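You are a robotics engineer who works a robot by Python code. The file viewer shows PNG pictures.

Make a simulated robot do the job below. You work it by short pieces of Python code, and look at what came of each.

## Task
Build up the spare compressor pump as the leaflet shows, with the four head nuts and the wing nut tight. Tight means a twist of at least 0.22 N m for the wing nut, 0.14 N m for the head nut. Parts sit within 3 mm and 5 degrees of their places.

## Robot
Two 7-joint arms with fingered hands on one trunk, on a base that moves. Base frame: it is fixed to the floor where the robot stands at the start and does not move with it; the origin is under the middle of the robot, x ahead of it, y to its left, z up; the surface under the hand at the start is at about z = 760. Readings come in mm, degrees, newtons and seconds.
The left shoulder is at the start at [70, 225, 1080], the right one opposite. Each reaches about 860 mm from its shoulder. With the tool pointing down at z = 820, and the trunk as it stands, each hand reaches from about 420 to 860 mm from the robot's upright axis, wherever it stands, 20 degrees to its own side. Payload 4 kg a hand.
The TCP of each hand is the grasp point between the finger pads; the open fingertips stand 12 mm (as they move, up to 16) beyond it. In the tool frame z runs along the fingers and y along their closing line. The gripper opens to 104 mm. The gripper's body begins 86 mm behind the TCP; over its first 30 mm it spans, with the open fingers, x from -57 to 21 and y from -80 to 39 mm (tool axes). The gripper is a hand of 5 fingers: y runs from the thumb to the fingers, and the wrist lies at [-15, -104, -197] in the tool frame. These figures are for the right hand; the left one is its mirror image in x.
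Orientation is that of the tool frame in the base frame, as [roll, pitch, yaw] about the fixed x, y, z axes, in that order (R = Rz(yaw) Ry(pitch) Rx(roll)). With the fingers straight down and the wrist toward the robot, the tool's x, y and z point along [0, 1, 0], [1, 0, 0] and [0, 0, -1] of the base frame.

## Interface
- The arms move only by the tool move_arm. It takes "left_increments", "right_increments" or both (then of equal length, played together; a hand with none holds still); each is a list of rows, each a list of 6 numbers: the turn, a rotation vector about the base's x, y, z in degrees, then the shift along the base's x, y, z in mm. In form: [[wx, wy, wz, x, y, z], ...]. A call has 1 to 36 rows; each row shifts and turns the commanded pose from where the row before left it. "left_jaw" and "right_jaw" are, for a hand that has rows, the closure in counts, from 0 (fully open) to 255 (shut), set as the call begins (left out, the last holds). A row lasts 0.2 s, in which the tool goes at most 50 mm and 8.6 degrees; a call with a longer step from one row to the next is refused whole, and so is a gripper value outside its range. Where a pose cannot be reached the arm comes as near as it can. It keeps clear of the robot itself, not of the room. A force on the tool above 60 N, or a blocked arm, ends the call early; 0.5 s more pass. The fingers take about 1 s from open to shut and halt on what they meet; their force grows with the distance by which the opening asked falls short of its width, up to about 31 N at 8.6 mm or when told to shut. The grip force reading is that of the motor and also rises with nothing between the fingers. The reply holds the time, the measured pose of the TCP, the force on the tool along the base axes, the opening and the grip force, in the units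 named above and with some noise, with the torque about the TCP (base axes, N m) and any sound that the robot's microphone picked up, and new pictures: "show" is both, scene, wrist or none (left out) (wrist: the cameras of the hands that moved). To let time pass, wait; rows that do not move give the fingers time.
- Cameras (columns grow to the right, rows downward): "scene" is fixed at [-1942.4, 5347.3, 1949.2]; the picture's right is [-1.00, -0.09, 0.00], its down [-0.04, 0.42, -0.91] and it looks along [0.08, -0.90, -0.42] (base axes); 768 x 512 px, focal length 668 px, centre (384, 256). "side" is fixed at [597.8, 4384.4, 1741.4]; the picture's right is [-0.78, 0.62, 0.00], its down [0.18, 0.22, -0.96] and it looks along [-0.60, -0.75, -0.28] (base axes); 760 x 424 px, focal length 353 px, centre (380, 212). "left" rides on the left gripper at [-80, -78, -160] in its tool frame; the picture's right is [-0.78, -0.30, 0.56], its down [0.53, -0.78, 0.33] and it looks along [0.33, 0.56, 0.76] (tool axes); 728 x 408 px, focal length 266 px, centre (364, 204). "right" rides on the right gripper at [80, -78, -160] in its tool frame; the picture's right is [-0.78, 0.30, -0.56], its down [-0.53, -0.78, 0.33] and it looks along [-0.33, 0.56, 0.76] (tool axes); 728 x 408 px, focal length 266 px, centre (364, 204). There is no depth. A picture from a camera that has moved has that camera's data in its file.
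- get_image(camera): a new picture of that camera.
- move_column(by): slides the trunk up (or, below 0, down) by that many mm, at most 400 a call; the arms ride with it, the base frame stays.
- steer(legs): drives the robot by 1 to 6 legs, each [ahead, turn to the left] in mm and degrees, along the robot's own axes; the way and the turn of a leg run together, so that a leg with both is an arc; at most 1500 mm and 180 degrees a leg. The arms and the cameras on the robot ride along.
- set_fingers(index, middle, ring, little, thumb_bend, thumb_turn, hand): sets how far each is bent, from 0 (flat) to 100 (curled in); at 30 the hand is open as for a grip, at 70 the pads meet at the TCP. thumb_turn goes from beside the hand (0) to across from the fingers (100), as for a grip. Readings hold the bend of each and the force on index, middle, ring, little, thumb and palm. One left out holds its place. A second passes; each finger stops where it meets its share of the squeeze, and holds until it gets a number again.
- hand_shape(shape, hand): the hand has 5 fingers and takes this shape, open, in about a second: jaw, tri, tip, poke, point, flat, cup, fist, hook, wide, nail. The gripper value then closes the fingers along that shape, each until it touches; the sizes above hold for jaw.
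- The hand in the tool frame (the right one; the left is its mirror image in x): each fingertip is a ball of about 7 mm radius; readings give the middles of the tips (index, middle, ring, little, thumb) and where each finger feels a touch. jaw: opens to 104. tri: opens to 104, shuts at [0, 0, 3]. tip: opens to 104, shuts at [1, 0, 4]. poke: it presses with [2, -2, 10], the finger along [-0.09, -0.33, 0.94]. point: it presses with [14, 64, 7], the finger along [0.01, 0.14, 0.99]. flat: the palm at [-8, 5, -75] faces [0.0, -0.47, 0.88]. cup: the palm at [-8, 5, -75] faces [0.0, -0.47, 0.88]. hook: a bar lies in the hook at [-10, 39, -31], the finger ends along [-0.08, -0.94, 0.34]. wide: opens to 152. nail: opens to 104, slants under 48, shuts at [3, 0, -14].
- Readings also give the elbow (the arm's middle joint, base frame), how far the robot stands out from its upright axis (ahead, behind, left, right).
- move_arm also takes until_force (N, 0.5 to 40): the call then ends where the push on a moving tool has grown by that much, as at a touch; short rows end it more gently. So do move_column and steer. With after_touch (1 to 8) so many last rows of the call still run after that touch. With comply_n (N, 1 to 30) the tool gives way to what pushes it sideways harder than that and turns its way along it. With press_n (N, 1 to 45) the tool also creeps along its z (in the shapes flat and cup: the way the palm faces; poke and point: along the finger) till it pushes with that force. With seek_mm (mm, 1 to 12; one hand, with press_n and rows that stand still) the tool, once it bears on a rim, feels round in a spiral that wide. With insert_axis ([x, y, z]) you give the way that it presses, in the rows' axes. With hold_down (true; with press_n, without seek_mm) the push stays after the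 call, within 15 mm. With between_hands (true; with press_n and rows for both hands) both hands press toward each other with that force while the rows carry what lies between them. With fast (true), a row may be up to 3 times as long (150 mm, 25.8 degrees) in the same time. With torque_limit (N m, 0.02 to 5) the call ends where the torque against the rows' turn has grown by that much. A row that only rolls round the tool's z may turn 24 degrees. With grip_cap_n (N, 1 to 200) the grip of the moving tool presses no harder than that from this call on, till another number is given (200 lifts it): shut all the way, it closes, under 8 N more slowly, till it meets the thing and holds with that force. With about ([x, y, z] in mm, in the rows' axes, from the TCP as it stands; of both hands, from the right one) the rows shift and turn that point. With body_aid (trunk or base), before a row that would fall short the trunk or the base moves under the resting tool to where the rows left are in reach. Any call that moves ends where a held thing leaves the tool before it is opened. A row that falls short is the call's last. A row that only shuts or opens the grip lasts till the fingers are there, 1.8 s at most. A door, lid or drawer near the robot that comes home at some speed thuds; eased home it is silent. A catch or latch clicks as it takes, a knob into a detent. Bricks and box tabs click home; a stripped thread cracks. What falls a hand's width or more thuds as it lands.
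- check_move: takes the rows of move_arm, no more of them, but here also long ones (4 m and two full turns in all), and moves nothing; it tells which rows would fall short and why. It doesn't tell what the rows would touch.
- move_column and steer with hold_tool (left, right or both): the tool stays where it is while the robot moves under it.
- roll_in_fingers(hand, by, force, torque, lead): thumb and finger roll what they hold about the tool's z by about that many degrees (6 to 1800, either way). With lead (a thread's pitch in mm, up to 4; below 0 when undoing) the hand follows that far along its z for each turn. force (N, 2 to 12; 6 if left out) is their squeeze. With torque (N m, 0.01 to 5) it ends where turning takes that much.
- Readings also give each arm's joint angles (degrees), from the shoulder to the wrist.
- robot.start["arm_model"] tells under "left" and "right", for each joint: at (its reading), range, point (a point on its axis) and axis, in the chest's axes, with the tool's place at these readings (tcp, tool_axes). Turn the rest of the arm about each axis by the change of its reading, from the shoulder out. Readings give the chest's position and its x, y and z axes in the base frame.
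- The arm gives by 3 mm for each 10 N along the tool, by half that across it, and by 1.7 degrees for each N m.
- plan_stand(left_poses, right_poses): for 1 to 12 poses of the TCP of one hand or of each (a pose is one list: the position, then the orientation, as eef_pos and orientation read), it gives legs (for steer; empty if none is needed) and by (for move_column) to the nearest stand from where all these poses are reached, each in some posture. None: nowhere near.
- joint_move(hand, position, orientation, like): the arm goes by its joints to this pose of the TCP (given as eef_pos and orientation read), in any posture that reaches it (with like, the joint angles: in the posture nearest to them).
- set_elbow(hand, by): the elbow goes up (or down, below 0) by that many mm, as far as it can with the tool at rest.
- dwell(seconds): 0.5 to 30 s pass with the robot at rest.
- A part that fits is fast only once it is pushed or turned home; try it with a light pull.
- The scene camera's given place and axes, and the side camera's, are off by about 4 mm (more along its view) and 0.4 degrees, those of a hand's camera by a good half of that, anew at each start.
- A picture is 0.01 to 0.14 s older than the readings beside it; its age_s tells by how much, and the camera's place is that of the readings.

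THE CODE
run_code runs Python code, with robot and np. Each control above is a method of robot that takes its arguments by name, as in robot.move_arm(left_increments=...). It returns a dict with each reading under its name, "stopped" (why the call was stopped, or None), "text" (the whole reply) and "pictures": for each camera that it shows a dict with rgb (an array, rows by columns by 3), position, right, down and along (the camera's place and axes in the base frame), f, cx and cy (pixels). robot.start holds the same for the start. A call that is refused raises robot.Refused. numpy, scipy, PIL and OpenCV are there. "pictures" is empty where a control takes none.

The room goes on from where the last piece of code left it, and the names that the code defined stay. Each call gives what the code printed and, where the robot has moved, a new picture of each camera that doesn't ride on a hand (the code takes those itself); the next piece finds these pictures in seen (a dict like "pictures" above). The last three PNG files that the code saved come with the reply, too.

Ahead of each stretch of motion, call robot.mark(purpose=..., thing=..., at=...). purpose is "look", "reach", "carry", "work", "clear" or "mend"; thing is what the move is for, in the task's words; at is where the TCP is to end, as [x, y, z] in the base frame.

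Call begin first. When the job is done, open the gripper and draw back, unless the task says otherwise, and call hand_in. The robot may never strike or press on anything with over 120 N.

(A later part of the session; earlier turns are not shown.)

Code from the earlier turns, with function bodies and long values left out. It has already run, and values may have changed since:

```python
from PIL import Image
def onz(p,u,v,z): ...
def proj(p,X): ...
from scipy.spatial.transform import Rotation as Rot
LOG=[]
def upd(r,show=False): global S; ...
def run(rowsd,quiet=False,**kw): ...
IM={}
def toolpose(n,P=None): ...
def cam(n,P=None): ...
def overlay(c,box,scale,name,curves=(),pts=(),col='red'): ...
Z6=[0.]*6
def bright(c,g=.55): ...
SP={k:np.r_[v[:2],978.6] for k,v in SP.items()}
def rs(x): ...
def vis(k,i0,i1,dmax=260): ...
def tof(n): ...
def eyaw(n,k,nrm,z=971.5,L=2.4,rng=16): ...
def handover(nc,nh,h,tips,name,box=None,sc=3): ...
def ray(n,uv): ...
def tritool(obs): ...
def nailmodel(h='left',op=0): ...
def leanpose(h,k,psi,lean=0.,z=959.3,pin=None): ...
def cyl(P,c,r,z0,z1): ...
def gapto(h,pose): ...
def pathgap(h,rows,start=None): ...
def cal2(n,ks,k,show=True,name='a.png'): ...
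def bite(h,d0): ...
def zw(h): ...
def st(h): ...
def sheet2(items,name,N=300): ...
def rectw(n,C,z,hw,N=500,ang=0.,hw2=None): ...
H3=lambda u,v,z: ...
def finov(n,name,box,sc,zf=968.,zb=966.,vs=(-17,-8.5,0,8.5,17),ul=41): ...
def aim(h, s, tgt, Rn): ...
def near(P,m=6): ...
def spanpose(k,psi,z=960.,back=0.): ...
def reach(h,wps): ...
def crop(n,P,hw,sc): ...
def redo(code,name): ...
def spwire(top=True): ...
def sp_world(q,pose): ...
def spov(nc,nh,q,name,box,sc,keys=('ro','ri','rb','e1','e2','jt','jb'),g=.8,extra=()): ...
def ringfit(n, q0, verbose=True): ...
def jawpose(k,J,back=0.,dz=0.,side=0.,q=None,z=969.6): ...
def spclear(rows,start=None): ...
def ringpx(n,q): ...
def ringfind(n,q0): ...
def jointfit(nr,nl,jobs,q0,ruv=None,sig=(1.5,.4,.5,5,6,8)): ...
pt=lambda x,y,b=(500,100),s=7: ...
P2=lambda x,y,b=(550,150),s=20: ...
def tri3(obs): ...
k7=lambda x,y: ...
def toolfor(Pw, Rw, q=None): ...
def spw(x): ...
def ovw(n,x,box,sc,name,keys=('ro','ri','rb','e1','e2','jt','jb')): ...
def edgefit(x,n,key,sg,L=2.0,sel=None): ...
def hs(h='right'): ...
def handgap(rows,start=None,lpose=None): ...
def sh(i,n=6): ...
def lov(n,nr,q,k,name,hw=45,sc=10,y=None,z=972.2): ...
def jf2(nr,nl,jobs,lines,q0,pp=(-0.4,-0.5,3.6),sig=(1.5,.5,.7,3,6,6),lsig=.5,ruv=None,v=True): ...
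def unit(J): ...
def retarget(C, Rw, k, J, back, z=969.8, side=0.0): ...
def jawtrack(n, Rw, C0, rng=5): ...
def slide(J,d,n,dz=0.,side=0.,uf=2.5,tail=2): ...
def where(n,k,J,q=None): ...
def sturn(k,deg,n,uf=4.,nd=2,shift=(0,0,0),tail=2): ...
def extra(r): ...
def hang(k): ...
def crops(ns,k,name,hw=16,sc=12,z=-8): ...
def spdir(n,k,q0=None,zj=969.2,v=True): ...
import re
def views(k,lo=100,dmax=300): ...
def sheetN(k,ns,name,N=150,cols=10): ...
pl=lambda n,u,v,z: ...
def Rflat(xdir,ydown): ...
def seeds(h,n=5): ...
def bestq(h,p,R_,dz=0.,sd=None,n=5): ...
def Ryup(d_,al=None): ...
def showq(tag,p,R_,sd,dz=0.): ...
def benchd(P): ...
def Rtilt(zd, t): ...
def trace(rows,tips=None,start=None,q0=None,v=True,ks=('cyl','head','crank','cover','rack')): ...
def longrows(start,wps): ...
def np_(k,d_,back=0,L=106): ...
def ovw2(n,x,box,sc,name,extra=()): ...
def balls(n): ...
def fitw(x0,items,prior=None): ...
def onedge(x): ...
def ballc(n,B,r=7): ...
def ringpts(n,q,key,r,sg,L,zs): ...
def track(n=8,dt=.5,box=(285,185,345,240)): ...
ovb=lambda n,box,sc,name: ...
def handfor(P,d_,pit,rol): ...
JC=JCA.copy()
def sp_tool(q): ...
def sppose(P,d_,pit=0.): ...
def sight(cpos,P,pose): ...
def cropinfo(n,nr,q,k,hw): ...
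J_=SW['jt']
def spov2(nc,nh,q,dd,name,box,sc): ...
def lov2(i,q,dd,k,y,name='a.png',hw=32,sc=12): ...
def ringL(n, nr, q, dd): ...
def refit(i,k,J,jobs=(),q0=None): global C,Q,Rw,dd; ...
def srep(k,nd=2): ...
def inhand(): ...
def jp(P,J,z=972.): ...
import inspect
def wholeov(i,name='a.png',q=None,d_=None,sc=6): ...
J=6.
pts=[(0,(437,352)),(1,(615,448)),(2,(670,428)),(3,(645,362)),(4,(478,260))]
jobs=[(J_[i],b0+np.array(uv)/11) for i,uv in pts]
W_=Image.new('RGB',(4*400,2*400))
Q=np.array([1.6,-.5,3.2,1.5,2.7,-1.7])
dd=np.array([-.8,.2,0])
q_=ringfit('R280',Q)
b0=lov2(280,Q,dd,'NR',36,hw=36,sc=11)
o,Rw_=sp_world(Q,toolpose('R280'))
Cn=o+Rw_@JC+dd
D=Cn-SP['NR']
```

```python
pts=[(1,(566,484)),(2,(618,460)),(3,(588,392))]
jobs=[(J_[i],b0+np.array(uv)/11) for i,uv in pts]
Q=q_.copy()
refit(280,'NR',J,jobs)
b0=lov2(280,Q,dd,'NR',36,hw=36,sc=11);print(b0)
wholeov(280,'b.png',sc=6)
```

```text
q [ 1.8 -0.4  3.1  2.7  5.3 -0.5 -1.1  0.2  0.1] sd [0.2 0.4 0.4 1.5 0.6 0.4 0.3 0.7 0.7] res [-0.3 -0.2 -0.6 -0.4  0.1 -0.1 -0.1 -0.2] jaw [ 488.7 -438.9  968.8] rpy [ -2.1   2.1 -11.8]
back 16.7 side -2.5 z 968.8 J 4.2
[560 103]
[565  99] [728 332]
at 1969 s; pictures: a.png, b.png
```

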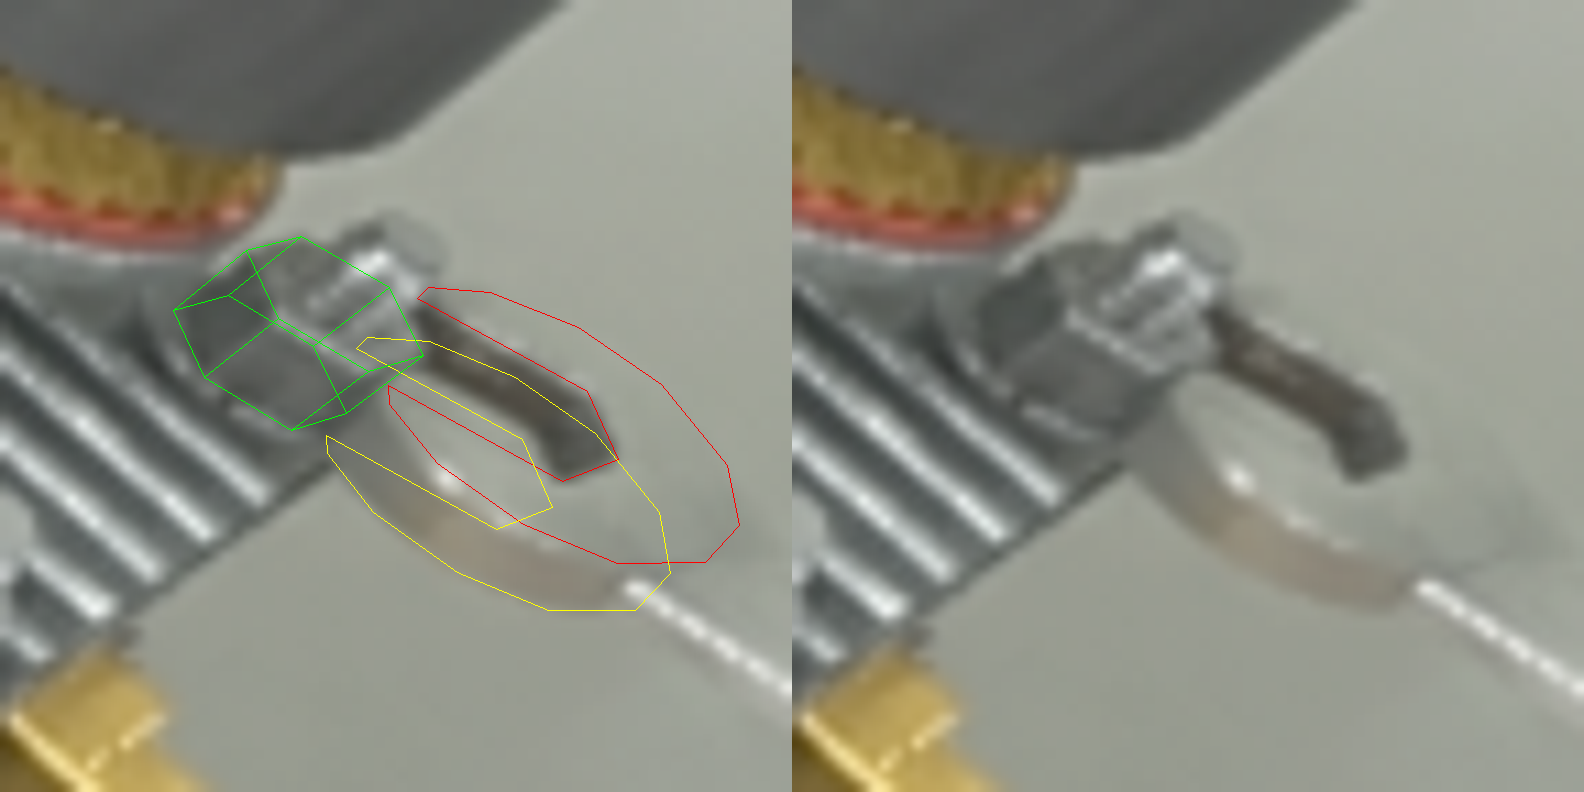

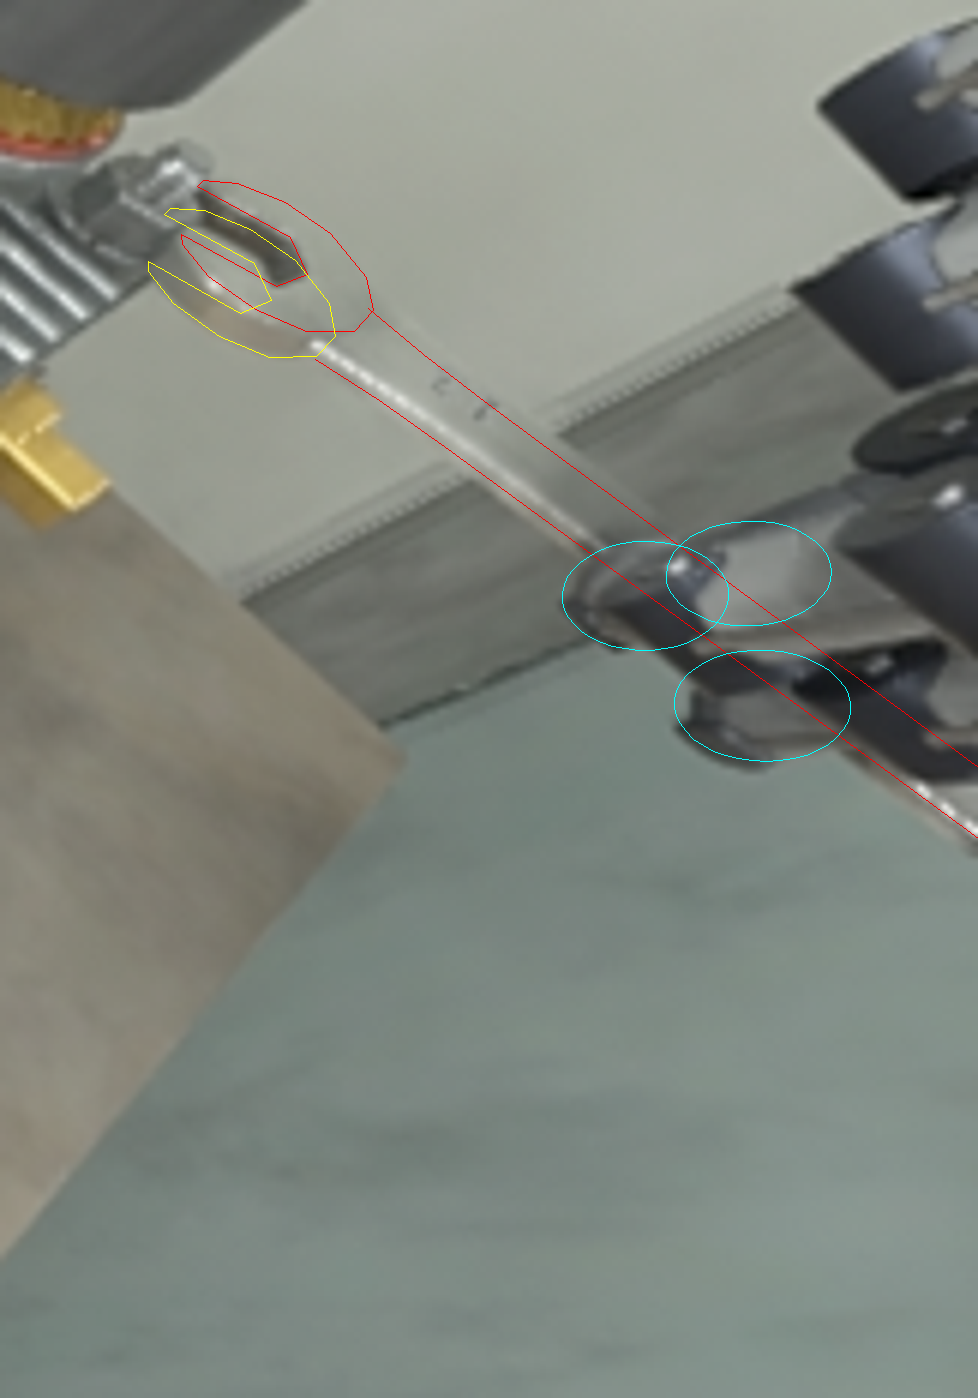

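```python
e=unit(J+90)*2.2+np.array([0,0,2.0])
rows=[[0,0,0,*map(float,e/2)]]*2+[[0,0,0,*map(float,unit(J)*15.2/13)]]*13+[Z6]*2
r=run({'right':rows},until_force=2.5)
hs()
sh(281,3);cal2('L281',('NL','FL'),'NR',show=False)
q_=ringfit('R281',Q)
b0=lov2(281,Q,dd,'NR',36,hw=36,sc=11);print(b0)
o,Rw_=sp_world(Q,toolpose('R281'));Cn=o+Rw_@JC+dd;D=Cn-SP['NR'];print('back %.1f side %.1f z %.1f'%(-D@unit(J),D@unit(J+90),Cn[2]))
```

```text
STOPPED: stopped in row 1 (right hand): the held thing left the tool; the commanded pose is now the measured one
right t 1972.1 pos [420.1, -424.0, 975.5] cmd [ 420.1 -424.   975.5] rpy [179.4, 3.2, 167.7] F [0.2, 0.0, 0.1] T [-0.01, 0.01, -0.02] 
  w 0.0 gf 12.6 [0.0, 0.0, 0.0, 0.0, 0.1, 0.0] q [66.8, 42.4, -42.0, 99.1, 107.5, -99.3, -51.6] el [143.0, -579.3, 1008.3] chest z 1093.8
1972.1 w 0.0 ff [0.0, 0.0, 0.0, 0.0, 0.1, 0.0] tips [[8.8, 3.5, 4.5], [-8.5, 4.5, 3.5], [-0.1, -2.0, 1.4]] touch None F [0.2, 0.0, 0.1] T [-0.01, 0.01, -0.02] 
NL [11.8 -3.   0.8] FL [ 8.6 -1.8  1.2] res [ 0.3  0.  -0.2 -0.1]
L281 stud top in tool [-193.5   36.4   98.2] cam corr [-0.7 -1.2  1.4 -0.1  0.  -0. ]
R281 q [ 1.5 -0.4  3.1 -1.5 10.1 -2.1] 5 rms 1.67
[560 103]
back 16.6 side -2.5 z 968.9
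at 1974 s; pictures: scene, side, a.png
```

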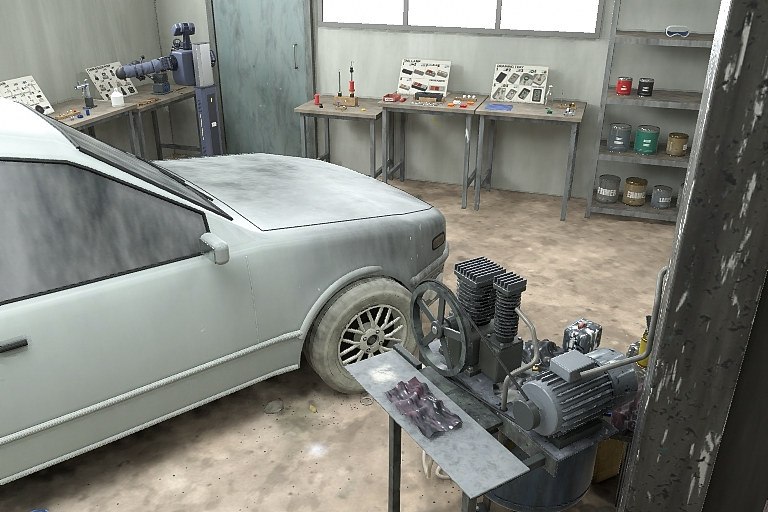

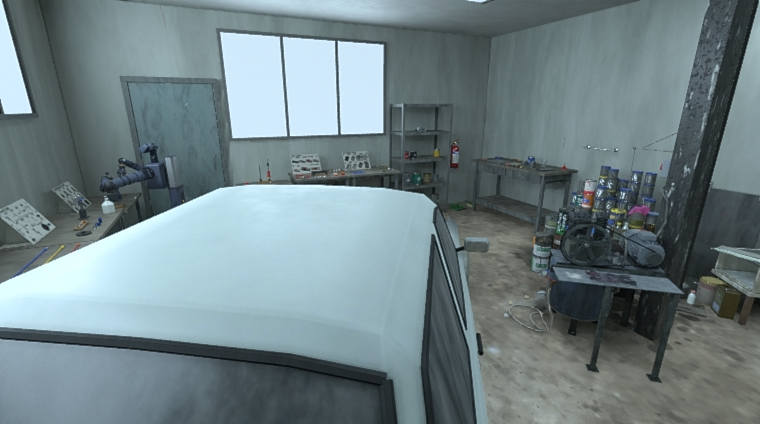

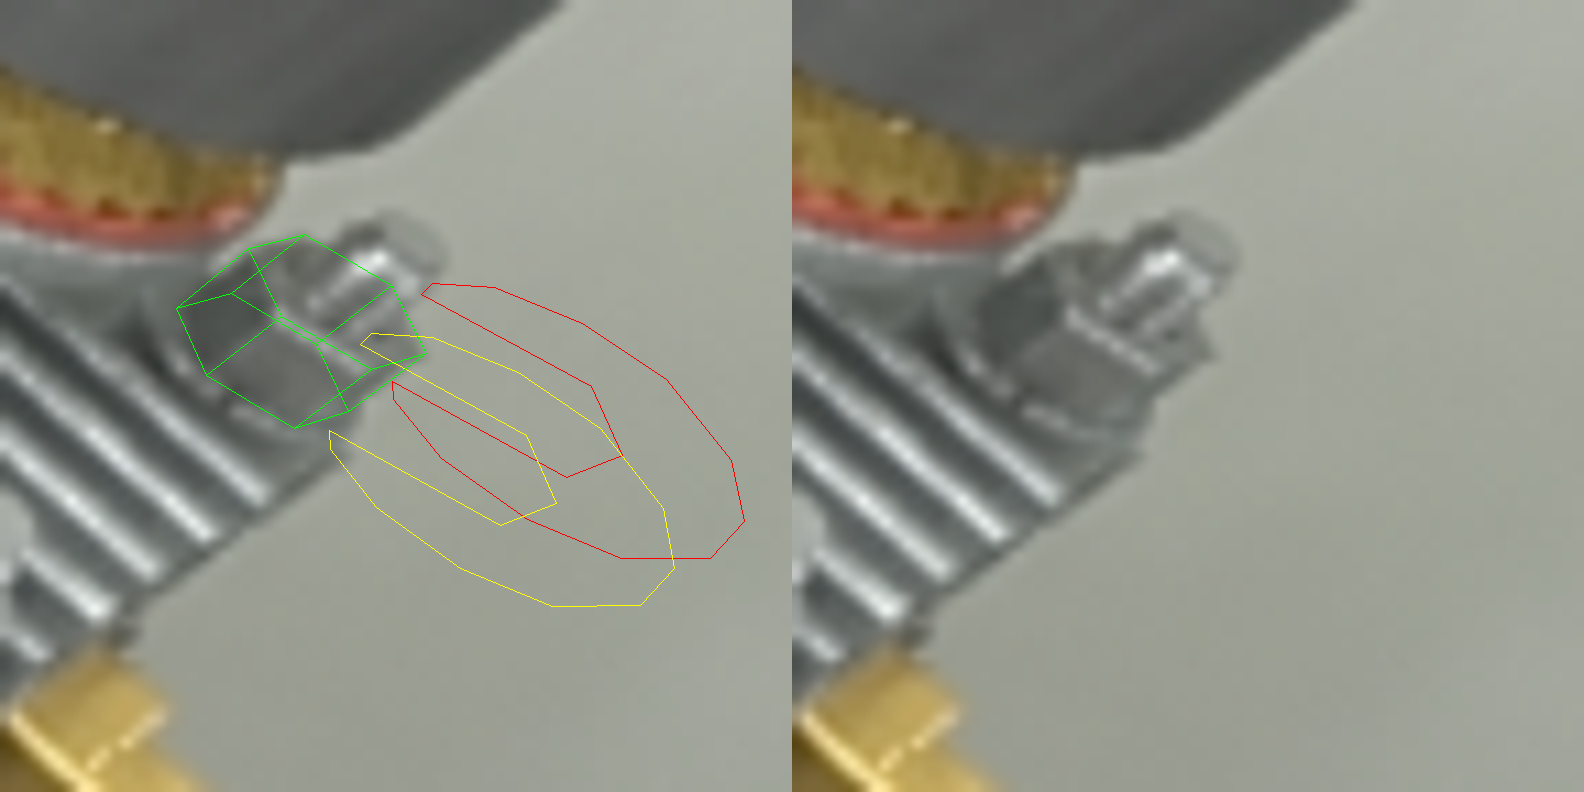

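```python
print(r['text'][-900:])
Image.fromarray(IM['R281']['rgb'].astype(np.uint8)).resize((1456,816),Image.BICUBIC).save('a.png')
Image.fromarray(IM['L281']['rgb'].astype(np.uint8)).resize((1456,816),Image.BICUBIC).save('b.png')
print([ (l['time'],l.get('sound')) for l in LOG[-6:]])
```

```text
67.7]
right_contact_force: [0.2, 0.0, 0.1]
right_torque: [-0.01, 0.01, -0.02]
right_grip_width: 0.0
right_grip_force: 12.6
right_shape: tri
right_bend: [71.0, 71.0, 100.0, 100.0, 70.0, 100.0]
right_finger forces: [0.0, 0.0, 0.0, 0.0, 0.1, 0.0]
right_fingertips: [[8.8, 3.5, 4.5], [-8.5, 4.5, 3.5], [-25.3, -5.4, -65.4], [-35.7, -6.1, -69.9], [-0.1, -2.0, 1.4]]
right_joint angles: [66.8, 42.4, -42.0, 99.1, 107.5, -99.3, -51.6]
right_elbow: [143.0, -579.3, 1008.3]
right joints allow a turn about the tool's z of: [210.0, -130.0]
trunk travel left (down, up): [-588.0, 352.0]
robot x, y, heading: [95.1, -47.0, -30.2]
stands out: [578.0, 270.0, 560.0, 519.0]
chest position: [94.2, -45.3, 1093.8]
chest axes: [[0.8661, -0.4999, -0.0002], [0.4999, 0.8661, 0.0], [0.0002, -0.0001, 1.0]]
heard: thud
stopped in row 1 (right hand): the held thing left the tool; the commanded pose is now the measured one
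[(1929.3, None), (1933.7, None), (1946.6, None), (1954.5, None), (1964.9, None), (1972.1, None)]
at 1974 s; pictures: a.png, b.png
```

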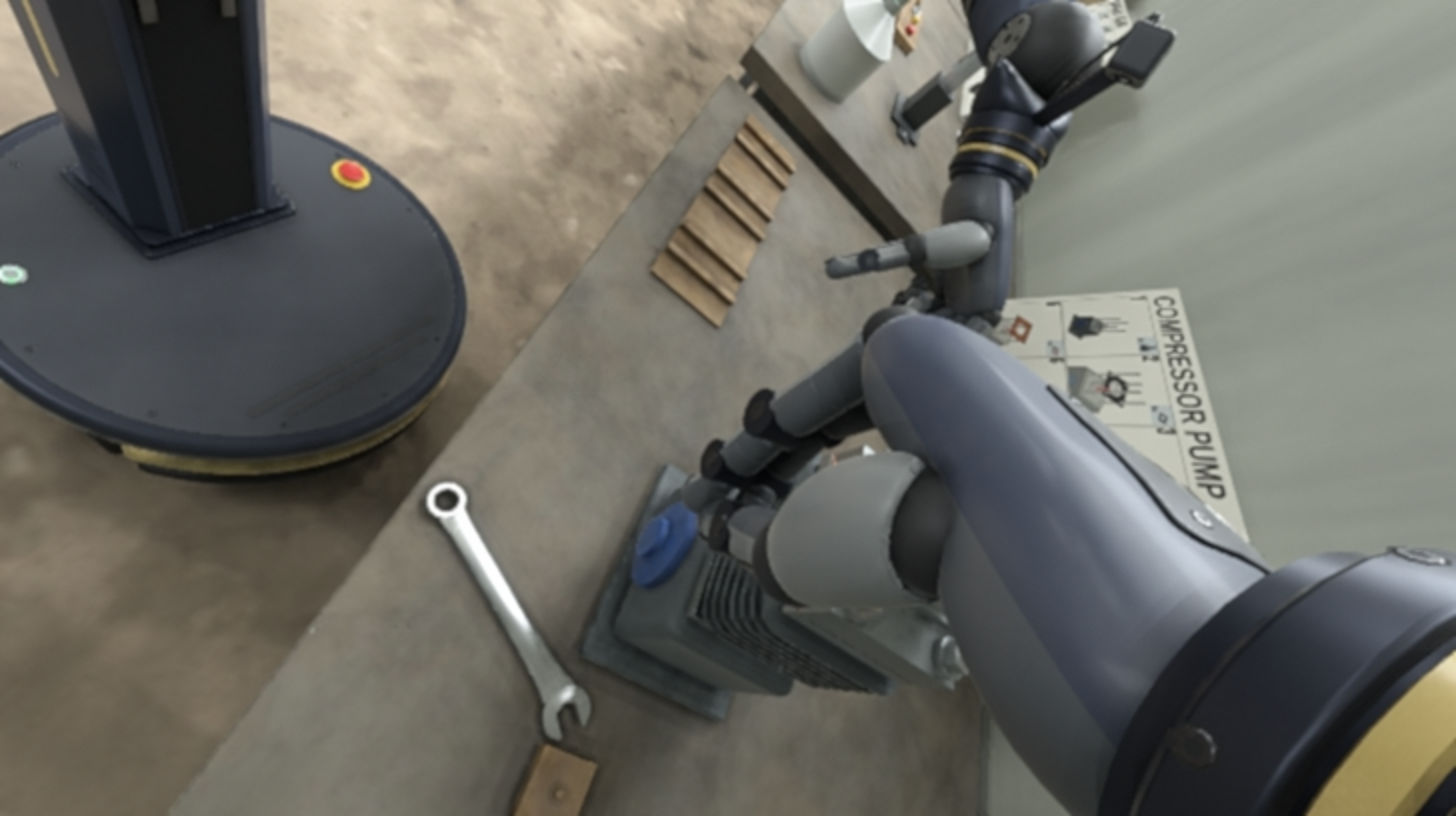

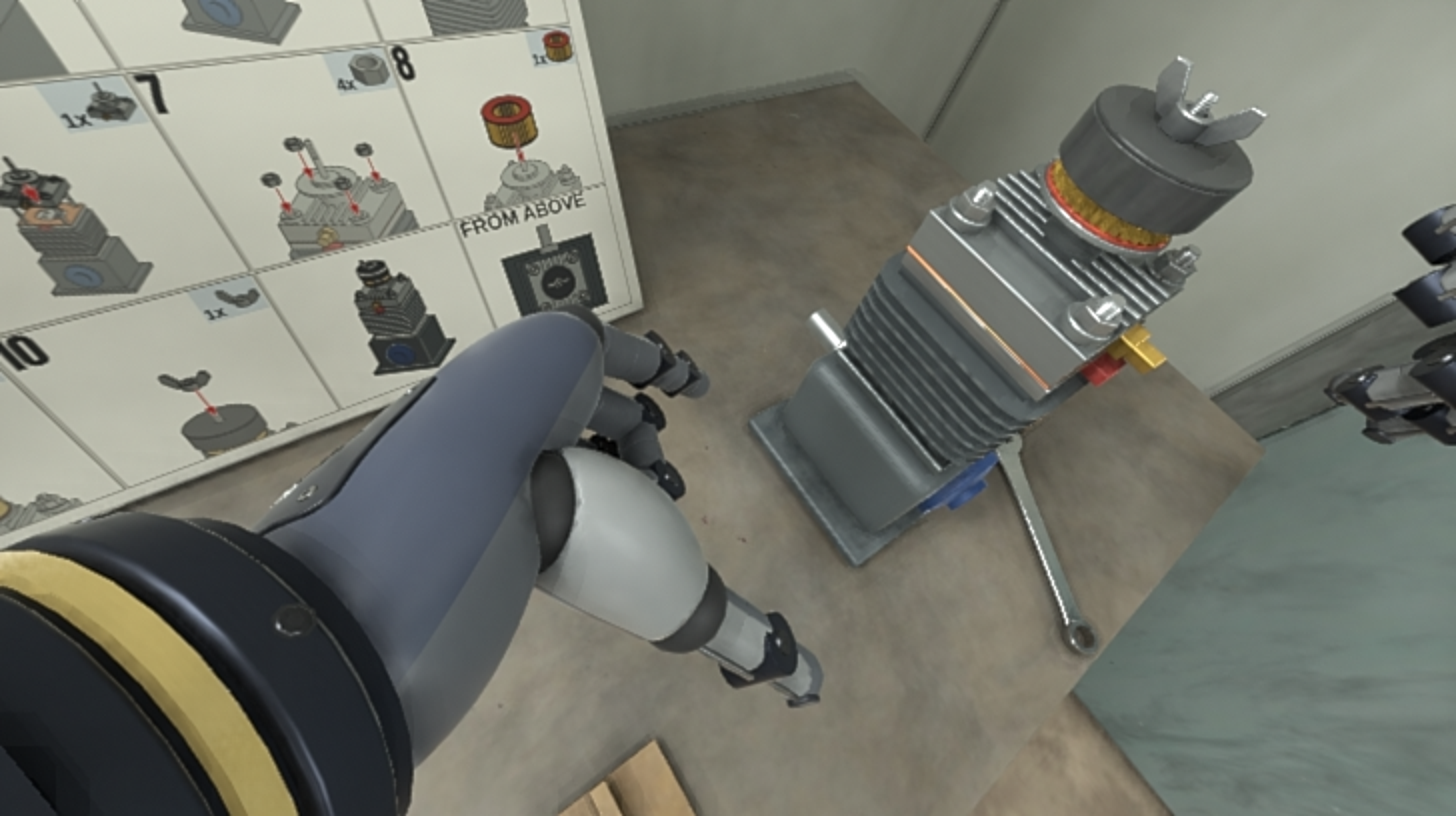

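```python
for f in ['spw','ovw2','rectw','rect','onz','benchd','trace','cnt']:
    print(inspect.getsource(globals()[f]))
sh(282,8)
cr=cam('R282');cl=cam('L282')
for nm,uv in (('ring',(447/2,499/2)),('jaw',(568/2,712/2))):
    print(nm,np.round(onz(cr,uv,766),1))
print('ringL',np.round(onz(cl,(1080/2,637/2),769),1))
overlay(bright(cr,1.),(195,225,325,395),8,'a.png')
overlay(bright(cl,.8),(480,205,570,340),9,'b.png')
```

```text
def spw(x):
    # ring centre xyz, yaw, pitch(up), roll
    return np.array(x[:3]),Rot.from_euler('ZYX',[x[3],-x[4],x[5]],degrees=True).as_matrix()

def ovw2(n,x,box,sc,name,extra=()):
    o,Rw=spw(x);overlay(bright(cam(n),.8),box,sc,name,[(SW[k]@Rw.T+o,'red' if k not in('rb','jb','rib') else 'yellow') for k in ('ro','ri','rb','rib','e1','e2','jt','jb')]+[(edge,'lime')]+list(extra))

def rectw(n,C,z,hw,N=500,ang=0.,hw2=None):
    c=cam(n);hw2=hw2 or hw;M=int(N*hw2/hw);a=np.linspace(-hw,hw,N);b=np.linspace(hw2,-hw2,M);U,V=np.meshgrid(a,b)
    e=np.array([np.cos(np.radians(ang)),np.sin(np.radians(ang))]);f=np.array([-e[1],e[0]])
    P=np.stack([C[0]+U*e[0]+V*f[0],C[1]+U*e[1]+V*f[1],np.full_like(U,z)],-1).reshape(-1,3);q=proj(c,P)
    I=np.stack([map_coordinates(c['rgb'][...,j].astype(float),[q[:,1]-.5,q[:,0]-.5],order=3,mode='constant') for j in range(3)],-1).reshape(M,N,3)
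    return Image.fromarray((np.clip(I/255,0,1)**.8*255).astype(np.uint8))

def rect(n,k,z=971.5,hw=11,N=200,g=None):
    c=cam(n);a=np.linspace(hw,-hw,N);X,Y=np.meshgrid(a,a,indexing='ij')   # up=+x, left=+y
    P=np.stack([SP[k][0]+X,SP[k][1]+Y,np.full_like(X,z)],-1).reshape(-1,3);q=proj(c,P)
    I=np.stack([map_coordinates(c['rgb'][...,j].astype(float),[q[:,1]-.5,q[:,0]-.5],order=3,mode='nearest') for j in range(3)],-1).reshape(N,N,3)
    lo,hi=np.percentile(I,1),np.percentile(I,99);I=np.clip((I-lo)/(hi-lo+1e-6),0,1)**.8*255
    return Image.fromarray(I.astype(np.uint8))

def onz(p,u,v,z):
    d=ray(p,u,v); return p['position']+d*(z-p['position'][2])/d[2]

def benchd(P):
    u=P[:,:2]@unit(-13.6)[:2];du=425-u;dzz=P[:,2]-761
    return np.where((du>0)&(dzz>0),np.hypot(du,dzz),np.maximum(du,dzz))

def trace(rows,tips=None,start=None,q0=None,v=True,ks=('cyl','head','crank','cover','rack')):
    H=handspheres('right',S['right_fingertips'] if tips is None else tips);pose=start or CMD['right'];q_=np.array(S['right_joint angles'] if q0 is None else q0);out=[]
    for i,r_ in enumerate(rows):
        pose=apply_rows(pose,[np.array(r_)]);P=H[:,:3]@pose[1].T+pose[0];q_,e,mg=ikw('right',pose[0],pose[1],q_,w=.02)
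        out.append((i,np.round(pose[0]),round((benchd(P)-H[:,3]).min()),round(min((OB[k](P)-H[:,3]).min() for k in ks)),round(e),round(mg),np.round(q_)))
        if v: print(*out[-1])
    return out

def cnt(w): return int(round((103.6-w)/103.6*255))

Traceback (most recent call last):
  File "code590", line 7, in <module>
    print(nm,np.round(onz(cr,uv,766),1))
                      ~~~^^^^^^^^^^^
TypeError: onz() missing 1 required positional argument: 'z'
at 1982 s; pictures: none, as the robot has not moved
```

```python
for nm,uv in (('ring',(447/2,499/2)),('jaw',(568/2,712/2))):
    print(nm,np.round(onz(cr,*uv,767),1))
print('ringL',np.round(onz(cl,1080/2,637/2,769),1))
overlay(bright(cr,1.),(195,225,325,395),8,'a.png')
overlay(bright(cl,.8),(480,205,570,340),9,'b.png')
```

```text
ring [ 361.4 -398.8  767. ]
jaw [ 469.2 -503.1  767. ]
ringL [ 362.5 -396.3  769. ]
at 1982 s; pictures: a.png, b.png
```

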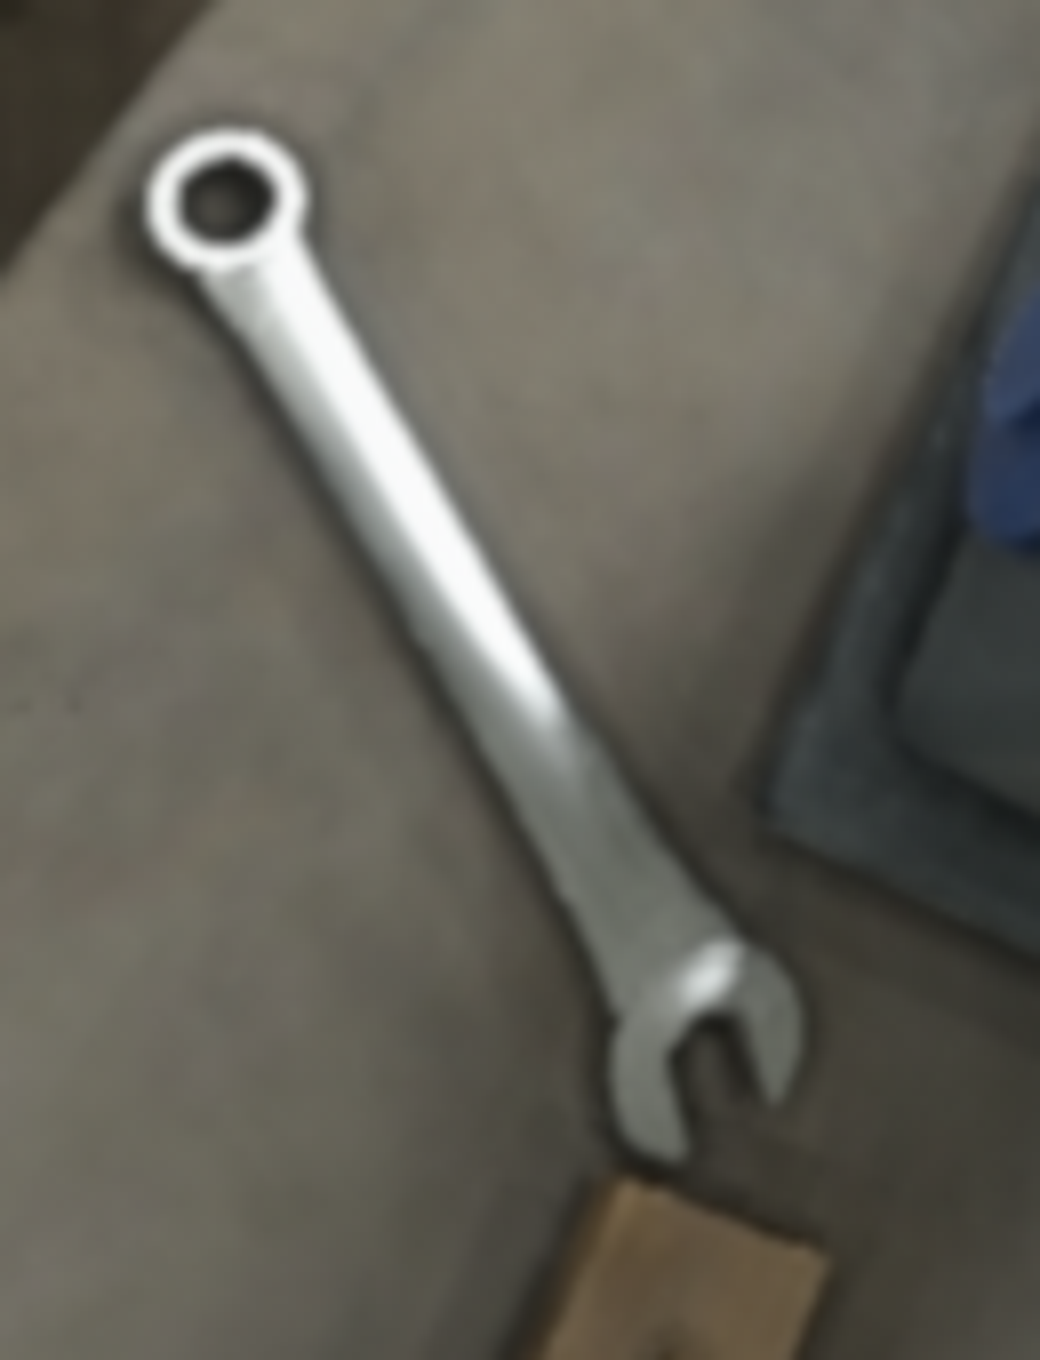

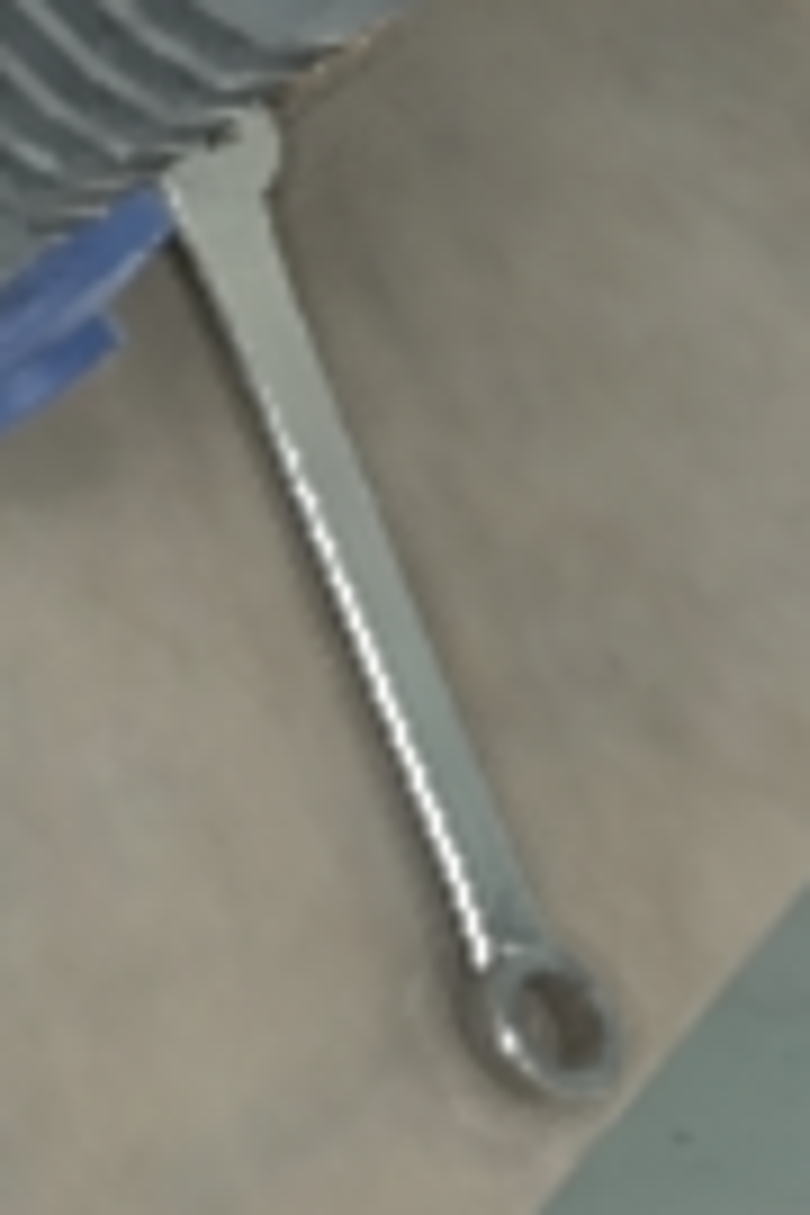

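```python
import linecache
ks=sorted([k for k in linecache.cache if k.startswith('code')],key=lambda s:int(s[4:]))
print(len(ks),ks[-3:])
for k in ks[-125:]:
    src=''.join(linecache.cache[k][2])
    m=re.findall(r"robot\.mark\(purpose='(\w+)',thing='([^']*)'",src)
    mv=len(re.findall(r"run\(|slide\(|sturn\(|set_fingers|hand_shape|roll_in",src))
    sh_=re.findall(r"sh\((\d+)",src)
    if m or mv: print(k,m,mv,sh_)
```

```text
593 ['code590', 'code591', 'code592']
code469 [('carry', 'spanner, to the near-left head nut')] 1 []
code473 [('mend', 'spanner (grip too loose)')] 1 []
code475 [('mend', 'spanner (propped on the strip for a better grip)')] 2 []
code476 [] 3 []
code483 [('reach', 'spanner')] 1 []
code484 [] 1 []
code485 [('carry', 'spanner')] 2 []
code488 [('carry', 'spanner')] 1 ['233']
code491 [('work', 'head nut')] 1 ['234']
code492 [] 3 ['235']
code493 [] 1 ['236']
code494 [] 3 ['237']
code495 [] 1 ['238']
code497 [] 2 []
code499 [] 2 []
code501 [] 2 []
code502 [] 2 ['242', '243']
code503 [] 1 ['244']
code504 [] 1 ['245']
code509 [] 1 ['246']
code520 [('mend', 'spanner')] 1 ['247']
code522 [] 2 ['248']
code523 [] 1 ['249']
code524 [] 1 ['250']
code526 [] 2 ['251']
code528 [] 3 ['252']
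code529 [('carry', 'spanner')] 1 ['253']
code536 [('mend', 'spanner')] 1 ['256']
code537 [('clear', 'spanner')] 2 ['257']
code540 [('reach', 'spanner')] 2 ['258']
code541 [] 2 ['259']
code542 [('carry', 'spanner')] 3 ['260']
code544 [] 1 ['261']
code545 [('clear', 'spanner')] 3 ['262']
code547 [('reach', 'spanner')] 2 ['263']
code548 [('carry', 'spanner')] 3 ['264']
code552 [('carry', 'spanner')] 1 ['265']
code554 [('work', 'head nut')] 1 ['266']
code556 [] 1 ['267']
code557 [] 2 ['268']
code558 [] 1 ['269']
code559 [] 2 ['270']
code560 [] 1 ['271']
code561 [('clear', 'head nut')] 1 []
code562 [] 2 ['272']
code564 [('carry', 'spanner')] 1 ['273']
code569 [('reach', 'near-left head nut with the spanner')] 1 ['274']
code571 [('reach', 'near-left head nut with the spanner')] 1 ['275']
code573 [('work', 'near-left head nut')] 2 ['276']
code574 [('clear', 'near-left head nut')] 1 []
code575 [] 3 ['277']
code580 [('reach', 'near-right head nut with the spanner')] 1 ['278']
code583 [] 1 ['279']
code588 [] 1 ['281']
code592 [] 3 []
at 1982 s; pictures: none, as the robot has not moved
```

```python
for l in LOG:
    if l['time']>1640 and l['time']<1800 or l['time']>1880:
        t=l['right_fingertips'];print(l['time'],l['right_shape'],np.round(l['right_eef_pos']).astype(int).tolist(),np.round(l['right_orientation']).astype(int).tolist(),'w',l['right_grip_width'],'gf',l['right_grip_force'],[l['right_finger forces'][i] for i in (0,1,4)],t[0],t[1],t[4])
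```

```text
1641.5 tri [340, -336, 765] [90, 0, 99] w 18.2 gf 0.2 [0.1, 0.1, 0.1] [8.8, 15.9, 4.2] [-7.8, 14.9, 4.5] [0.1, -16.4, 3.8]
1648.5 tri [338, -338, 764] [90, 0, 99] w 18.2 gf 0.1 [0.0, 0.0, 0.1] [8.8, 15.9, 4.2] [-7.8, 14.9, 4.5] [0.1, -16.4, 3.8]
1650.8 tri [338, -338, 764] [90, 0, 99] w 2.3 gf 7.2 [2.6, 3.5, 6.4] [8.1, 6.3, 2.3] [-8.5, 6.1, 4.2] [-0.4, -9.0, 3.5]
1651.8 tri [338, -338, 764] [90, 0, 99] w 0.0 gf 19.5 [7.2, 10.6, 17.9] [8.1, 6.3, 2.3] [-6.9, 5.1, 3.8] [-0.5, -8.2, 3.9]
1658.5 tri [338, -340, 793] [90, 0, 99] w 0.2 gf 20.1 [9.3, 9.1, 19.5] [8.7, 6.8, 4.8] [-8.2, 5.2, 2.8] [1.0, -6.8, 1.5]
1667.2 tri [339, -339, 793] [90, 0, 99] w 0.6 gf 20.0 [8.0, 8.7, 17.5] [9.4, 5.7, 4.0] [-8.3, 3.8, 2.6] [0.4, -7.5, 2.5]
1674.1 tri [339, -339, 793] [90, 0, 99] w 0.6 gf 20.3 [7.9, 8.7, 17.5] [9.4, 5.7, 4.0] [-8.3, 3.8, 2.6] [0.4, -7.5, 2.5]
1675.2 tri [339, -339, 793] [90, 0, 99] w 0.6 gf 19.8 [7.9, 8.7, 17.5] [9.4, 5.7, 4.0] [-8.3, 3.8, 2.6] [0.4, -7.5, 2.5]
1676.3 tri [339, -339, 793] [90, 0, 99] w 0.6 gf 20.1 [8.1, 8.7, 17.4] [8.0, 5.5, 4.5] [-8.0, 5.4, 3.4] [-0.7, -8.4, 1.9]
1677.4 tri [339, -339, 793] [90, 0, 99] w 0.6 gf 20.2 [7.9, 8.7, 17.5] [8.0, 5.5, 4.5] [-8.0, 5.4, 3.4] [-0.7, -8.4, 1.9]
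1678.4 tri [339, -339, 793] [90, 0, 99] w 0.6 gf 20.1 [8.0, 8.7, 17.5] [8.0, 5.5, 4.5] [-8.0, 5.4, 3.4] [-0.7, -8.4, 1.9]
1679.6 tri [339, -339, 793] [90, 0, 99] w 0.6 gf 19.9 [7.9, 8.7, 17.4] [8.0, 5.5, 4.5] [-8.0, 5.4, 3.4] [-0.7, -8.4, 1.9]
1680.7 tri [339, -339, 793] [90, 0, 99] w 0.6 gf 20.1 [7.9, 8.6, 17.4] [8.0, 5.5, 4.5] [-8.0, 5.4, 3.4] [-0.7, -8.4, 1.9]
1681.8 tri [339, -339, 793] [90, 0, 99] w 0.6 gf 19.9 [8.2, 8.5, 17.4] [8.0, 5.5, 4.5] [-8.0, 5.4, 3.4] [-0.7, -8.4, 1.9]
1686.3 tri [339, -339, 793] [90, 0, 99] w 0.6 gf 19.9 [7.9, 8.5, 17.4] [8.0, 5.5, 4.5] [-8.0, 5.4, 3.4] [-0.7, -8.4, 1.9]
1688.9 tri [339, -339, 793] [90, 0, 99] w 0.6 gf 19.9 [8.0, 8.5, 17.4] [8.0, 5.5, 4.5] [-8.0, 5.4, 3.4] [-0.7, -8.4, 1.9]
1691.5 tri [339, -339, 793] [90, 0, 99] w 0.6 gf 19.4 [8.0, 8.5, 17.3] [8.0, 5.5, 4.5] [-8.0, 5.4, 3.4] [-0.7, -8.4, 1.9]
1694.1 tri [339, -339, 793] [90, 0, 99] w 0.6 gf 20.1 [8.0, 8.6, 17.4] [8.0, 5.5, 4.5] [-8.0, 5.4, 3.4] [-0.7, -8.4, 1.9]
1696.7 tri [339, -339, 793] [90, 0, 99] w 0.0 gf 19.8 [7.3, 10.7, 19.2] [8.0, 5.5, 4.5] [-7.3, 4.0, 2.5] [0.3, -9.4, 3.5]
1699.3 tri [339, -339, 793] [90, 0, 99] w 0.0 gf 19.7 [8.0, 10.7, 19.7] [8.1, 4.5, 4.3] [-7.3, 4.0, 2.5] [0.3, -9.4, 3.5]
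1701.8 tri [339, -339, 793] [90, 0, 99] w 0.0 gf 19.6 [6.7, 10.6, 18.4] [9.8, 5.9, 5.0] [-7.3, 4.0, 2.5] [0.3, -9.4, 3.5]
1704.4 tri [339, -339, 793] [90, 0, 99] w 0.0 gf 19.9 [7.1, 0.1, 14.3] [9.8, 6.2, 4.3] [-9.7, 5.8, 4.8] [-3.3, -2.2, -0.2]
1720.5 tri [396, -266, 796] [178, 70, 162] w 0.0 gf 19.9 [11.7, 0.0, 21.0] [8.0, 3.7, 4.2] [-10.2, 4.0, 4.4] [-3.3, -0.8, 0.4]
1727.3 tri [405, -254, 782] [178, 70, 162] w 0.0 gf 20.1 [11.9, 0.0, 22.2] [8.0, 3.7, 4.2] [-10.2, 4.0, 4.4] [-3.3, -0.8, 0.4]
1729.2 tri [406, -254, 782] [178, 70, 162] w 55.1 gf 0.0 [0.1, 0.1, 0.0] [9.3, 33.7, 4.2] [-9.1, 35.2, 4.0] [-0.5, -35.8, 2.7]
1738.0 tri [440, -269, 791] [180, 0, 155] w 55.2 gf 0.1 [0.0, 0.0, 0.0] [9.3, 33.7, 4.2] [-9.1, 35.2, 4.0] [-0.5, -35.8, 2.7]
1739.1 nail [440, -269, 791] [180, 0, 155] w 99.3 gf 0.0 [0.1, 0.0, 0.1] [-0.3, 59.1, 2.1] [-8.8, -2.7, -45.1] [0.0, -58.7, 1.6]
1747.9 nail [441, -269, 757] [180, 0, 156] w 23.4 gf 0.1 [0.0, 0.1, 0.0] [2.1, 17.5, -15.6] [-9.0, -4.1, -48.4] [2.6, -19.2, -16.4]
1749.4 nail [441, -270, 754] [180, 0, 155] w 25.3 gf 0.0 [2.3, 0.0, 1.9] [2.6, 18.4, -14.2] [-8.6, -3.6, -47.2] [2.0, -21.2, -15.0]
1757.1 nail [440, -269, 753] [180, 0, 155] w 8.8 gf 5.0 [5.6, 0.0, 5.9] [4.0, 11.2, -14.1] [-8.5, -3.6, -57.0] [3.3, -13.7, -14.7]
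1758.5 nail [441, -271, 774] [180, 0, 156] w 8.5 gf 5.3 [3.8, 0.0, 4.5] [3.9, 10.5, -14.1] [-8.5, -3.6, -57.0] [3.3, -13.7, -14.7]
1770.8 nail [414, -530, 772] [180, 2, 124] w 8.5 gf 5.1 [3.7, 0.0, 4.9] [3.9, 10.5, -14.1] [-8.5, -3.6, -57.0] [3.3, -13.7, -14.7]
1776.9 nail [414, -528, 762] [180, 2, 124] w 8.4 gf 5.2 [4.0, 0.0, 5.7] [3.9, 10.5, -14.1] [-8.5, -3.6, -57.0] [3.3, -13.7, -14.7]
1780.0 nail [415, -527, 789] [180, 2, 124] w 27.3 gf 0.0 [0.0, 0.0, 0.1] [2.2, 21.3, -13.9] [-8.6, -4.0, -47.1] [3.0, -20.6, -14.3]
1781.1 tri [415, -527, 789] [180, 3, 124] w 96.3 gf 0.1 [0.0, 0.1, 0.1] [8.0, 56.7, 3.9] [-9.9, 51.8, 4.8] [2.6, -57.2, 2.2]
1788.3 tri [412, -526, 774] [175, 3, 122] w 21.2 gf 0.0 [0.1, 0.0, 1.2] [7.1, 18.6, 4.0] [-8.7, 18.2, 4.5] [-0.3, -19.1, 2.9]
1796.9 tri [411, -526, 773] [175, 3, 122] w 7.6 gf 6.9 [4.3, 3.0, 8.7] [8.3, 10.6, 4.5] [-9.0, 12.4, 4.7] [-0.2, -12.8, 2.7]
1797.7 tri [411, -526, 773] [175, 3, 122] w 7.2 gf 12.1 [6.4, 5.3, 13.5] [9.2, 10.7, 4.3] [-8.8, 10.2, 4.0] [-0.2, -12.8, 2.7]
1799.4 tri [414, -526, 800] [175, 3, 122] w 6.4 gf 12.1 [6.8, 5.5, 12.1] [9.2, 10.7, 4.3] [-8.8, 10.2, 4.0] [-0.4, -11.5, 2.7]
1888.1 tri [446, -320, 973] [178, 0, 140] w 7.6 gf 12.2 [6.0, 6.2, 12.2] [8.8, 10.6, 4.3] [-8.8, 11.1, 4.5] [-0.2, -12.2, 3.9]
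1894.1 tri [449, -318, 974] [179, 1, 141] w 7.1 gf 12.1 [5.6, 5.9, 11.6] [8.8, 10.6, 4.3] [-8.8, 11.1, 4.5] [-0.5, -13.2, 2.7]
1901.2 tri [449, -318, 974] [179, 1, 141] w 7.1 gf 11.7 [5.7, 5.8, 11.6] [8.8, 10.6, 4.3] [-8.8, 11.1, 4.5] [-0.5, -13.2, 2.7]
1905.2 tri [464, -324, 974] [179, 1, 141] w 7.0 gf 12.1 [5.9, 5.5, 11.9] [8.8, 10.6, 4.3] [-8.5, 11.0, 3.2] [-0.5, -13.2, 2.7]
1911.4 tri [467, -322, 974] [179, 1, 137] w 6.7 gf 12.1 [5.6, 4.5, 12.9] [9.5, 9.7, 3.9] [-8.5, 11.0, 3.2] [-0.5, -13.2, 2.7]
1912.1 tri [467, -322, 974] [179, 1, 137] w 6.7 gf 11.8 [5.6, 4.5, 12.9] [9.5, 9.7, 3.9] [-8.5, 11.0, 3.2] [-0.5, -13.2, 2.7]
1913.4 tri [466, -319, 973] [179, 1, 135] w 6.4 gf 12.0 [5.2, 4.2, 13.4] [9.5, 9.7, 3.9] [-9.3, 9.9, 2.9] [-0.4, -14.7, 3.3]
1914.2 tri [466, -319, 973] [179, 1, 135] w 6.3 gf 11.9 [5.3, 3.6, 13.2] [9.5, 9.7, 3.9] [-9.3, 9.9, 2.9] [-0.4, -14.7, 3.3]
1920.7 tri [465, -324, 973] [179, 1, 140] w 6.3 gf 12.0 [7.0, 4.3, 11.8] [9.5, 9.7, 3.9] [-8.3, 10.4, 4.5] [-0.6, -12.9, 3.5]
1921.5 tri [465, -324, 973] [179, 1, 140] w 6.3 gf 12.2 [7.0, 4.4, 11.9] [9.5, 9.7, 3.9] [-8.3, 10.4, 4.5] [-0.6, -12.9, 3.5]
1925.0 tri [462, -322, 974] [179, 1, 140] w 6.3 gf 11.9 [6.9, 4.3, 11.7] [9.5, 9.7, 3.9] [-9.0, 10.8, 3.4] [-0.6, -12.9, 3.5]
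1929.3 tri [456, -321, 974] [180, 1, 140] w 6.3 gf 12.0 [7.0, 4.3, 11.5] [9.5, 9.7, 3.9] [-9.0, 10.8, 3.4] [-0.6, -12.9, 3.5]
1933.7 tri [447, -316, 973] [179, 1, 140] w 6.4 gf 11.6 [5.9, 5.5, 11.4] [9.6, 11.6, 4.0] [-8.2, 10.7, 3.5] [-0.6, -12.9, 3.5]
1946.6 tri [415, -426, 975] [180, 2, 170] w 6.8 gf 11.6 [7.0, 5.6, 12.9] [8.9, 10.3, 4.6] [-7.6, 10.9, 3.6] [-0.6, -12.9, 3.5]
1954.5 tri [420, -424, 975] [179, 3, 168] w 7.3 gf 11.7 [7.4, 5.3, 12.8] [8.2, 11.4, 4.2] [-8.0, 10.5, 3.0] [2.0, -12.4, 3.1]
1964.9 tri [420, -424, 975] [179, 3, 168] w 6.7 gf 11.9 [6.1, 5.4, 11.9] [8.8, 10.8, 3.4] [-8.7, 10.7, 3.1] [0.0, -13.0, 3.1]
1972.1 tri [420, -424, 976] [179, 3, 168] w 0.0 gf 12.6 [0.0, 0.0, 0.1] [8.8, 3.5, 4.5] [-8.5, 4.5, 3.5] [-0.1, -2.0, 1.4]
at 1982 s; pictures: none, as the robot has not moved
```

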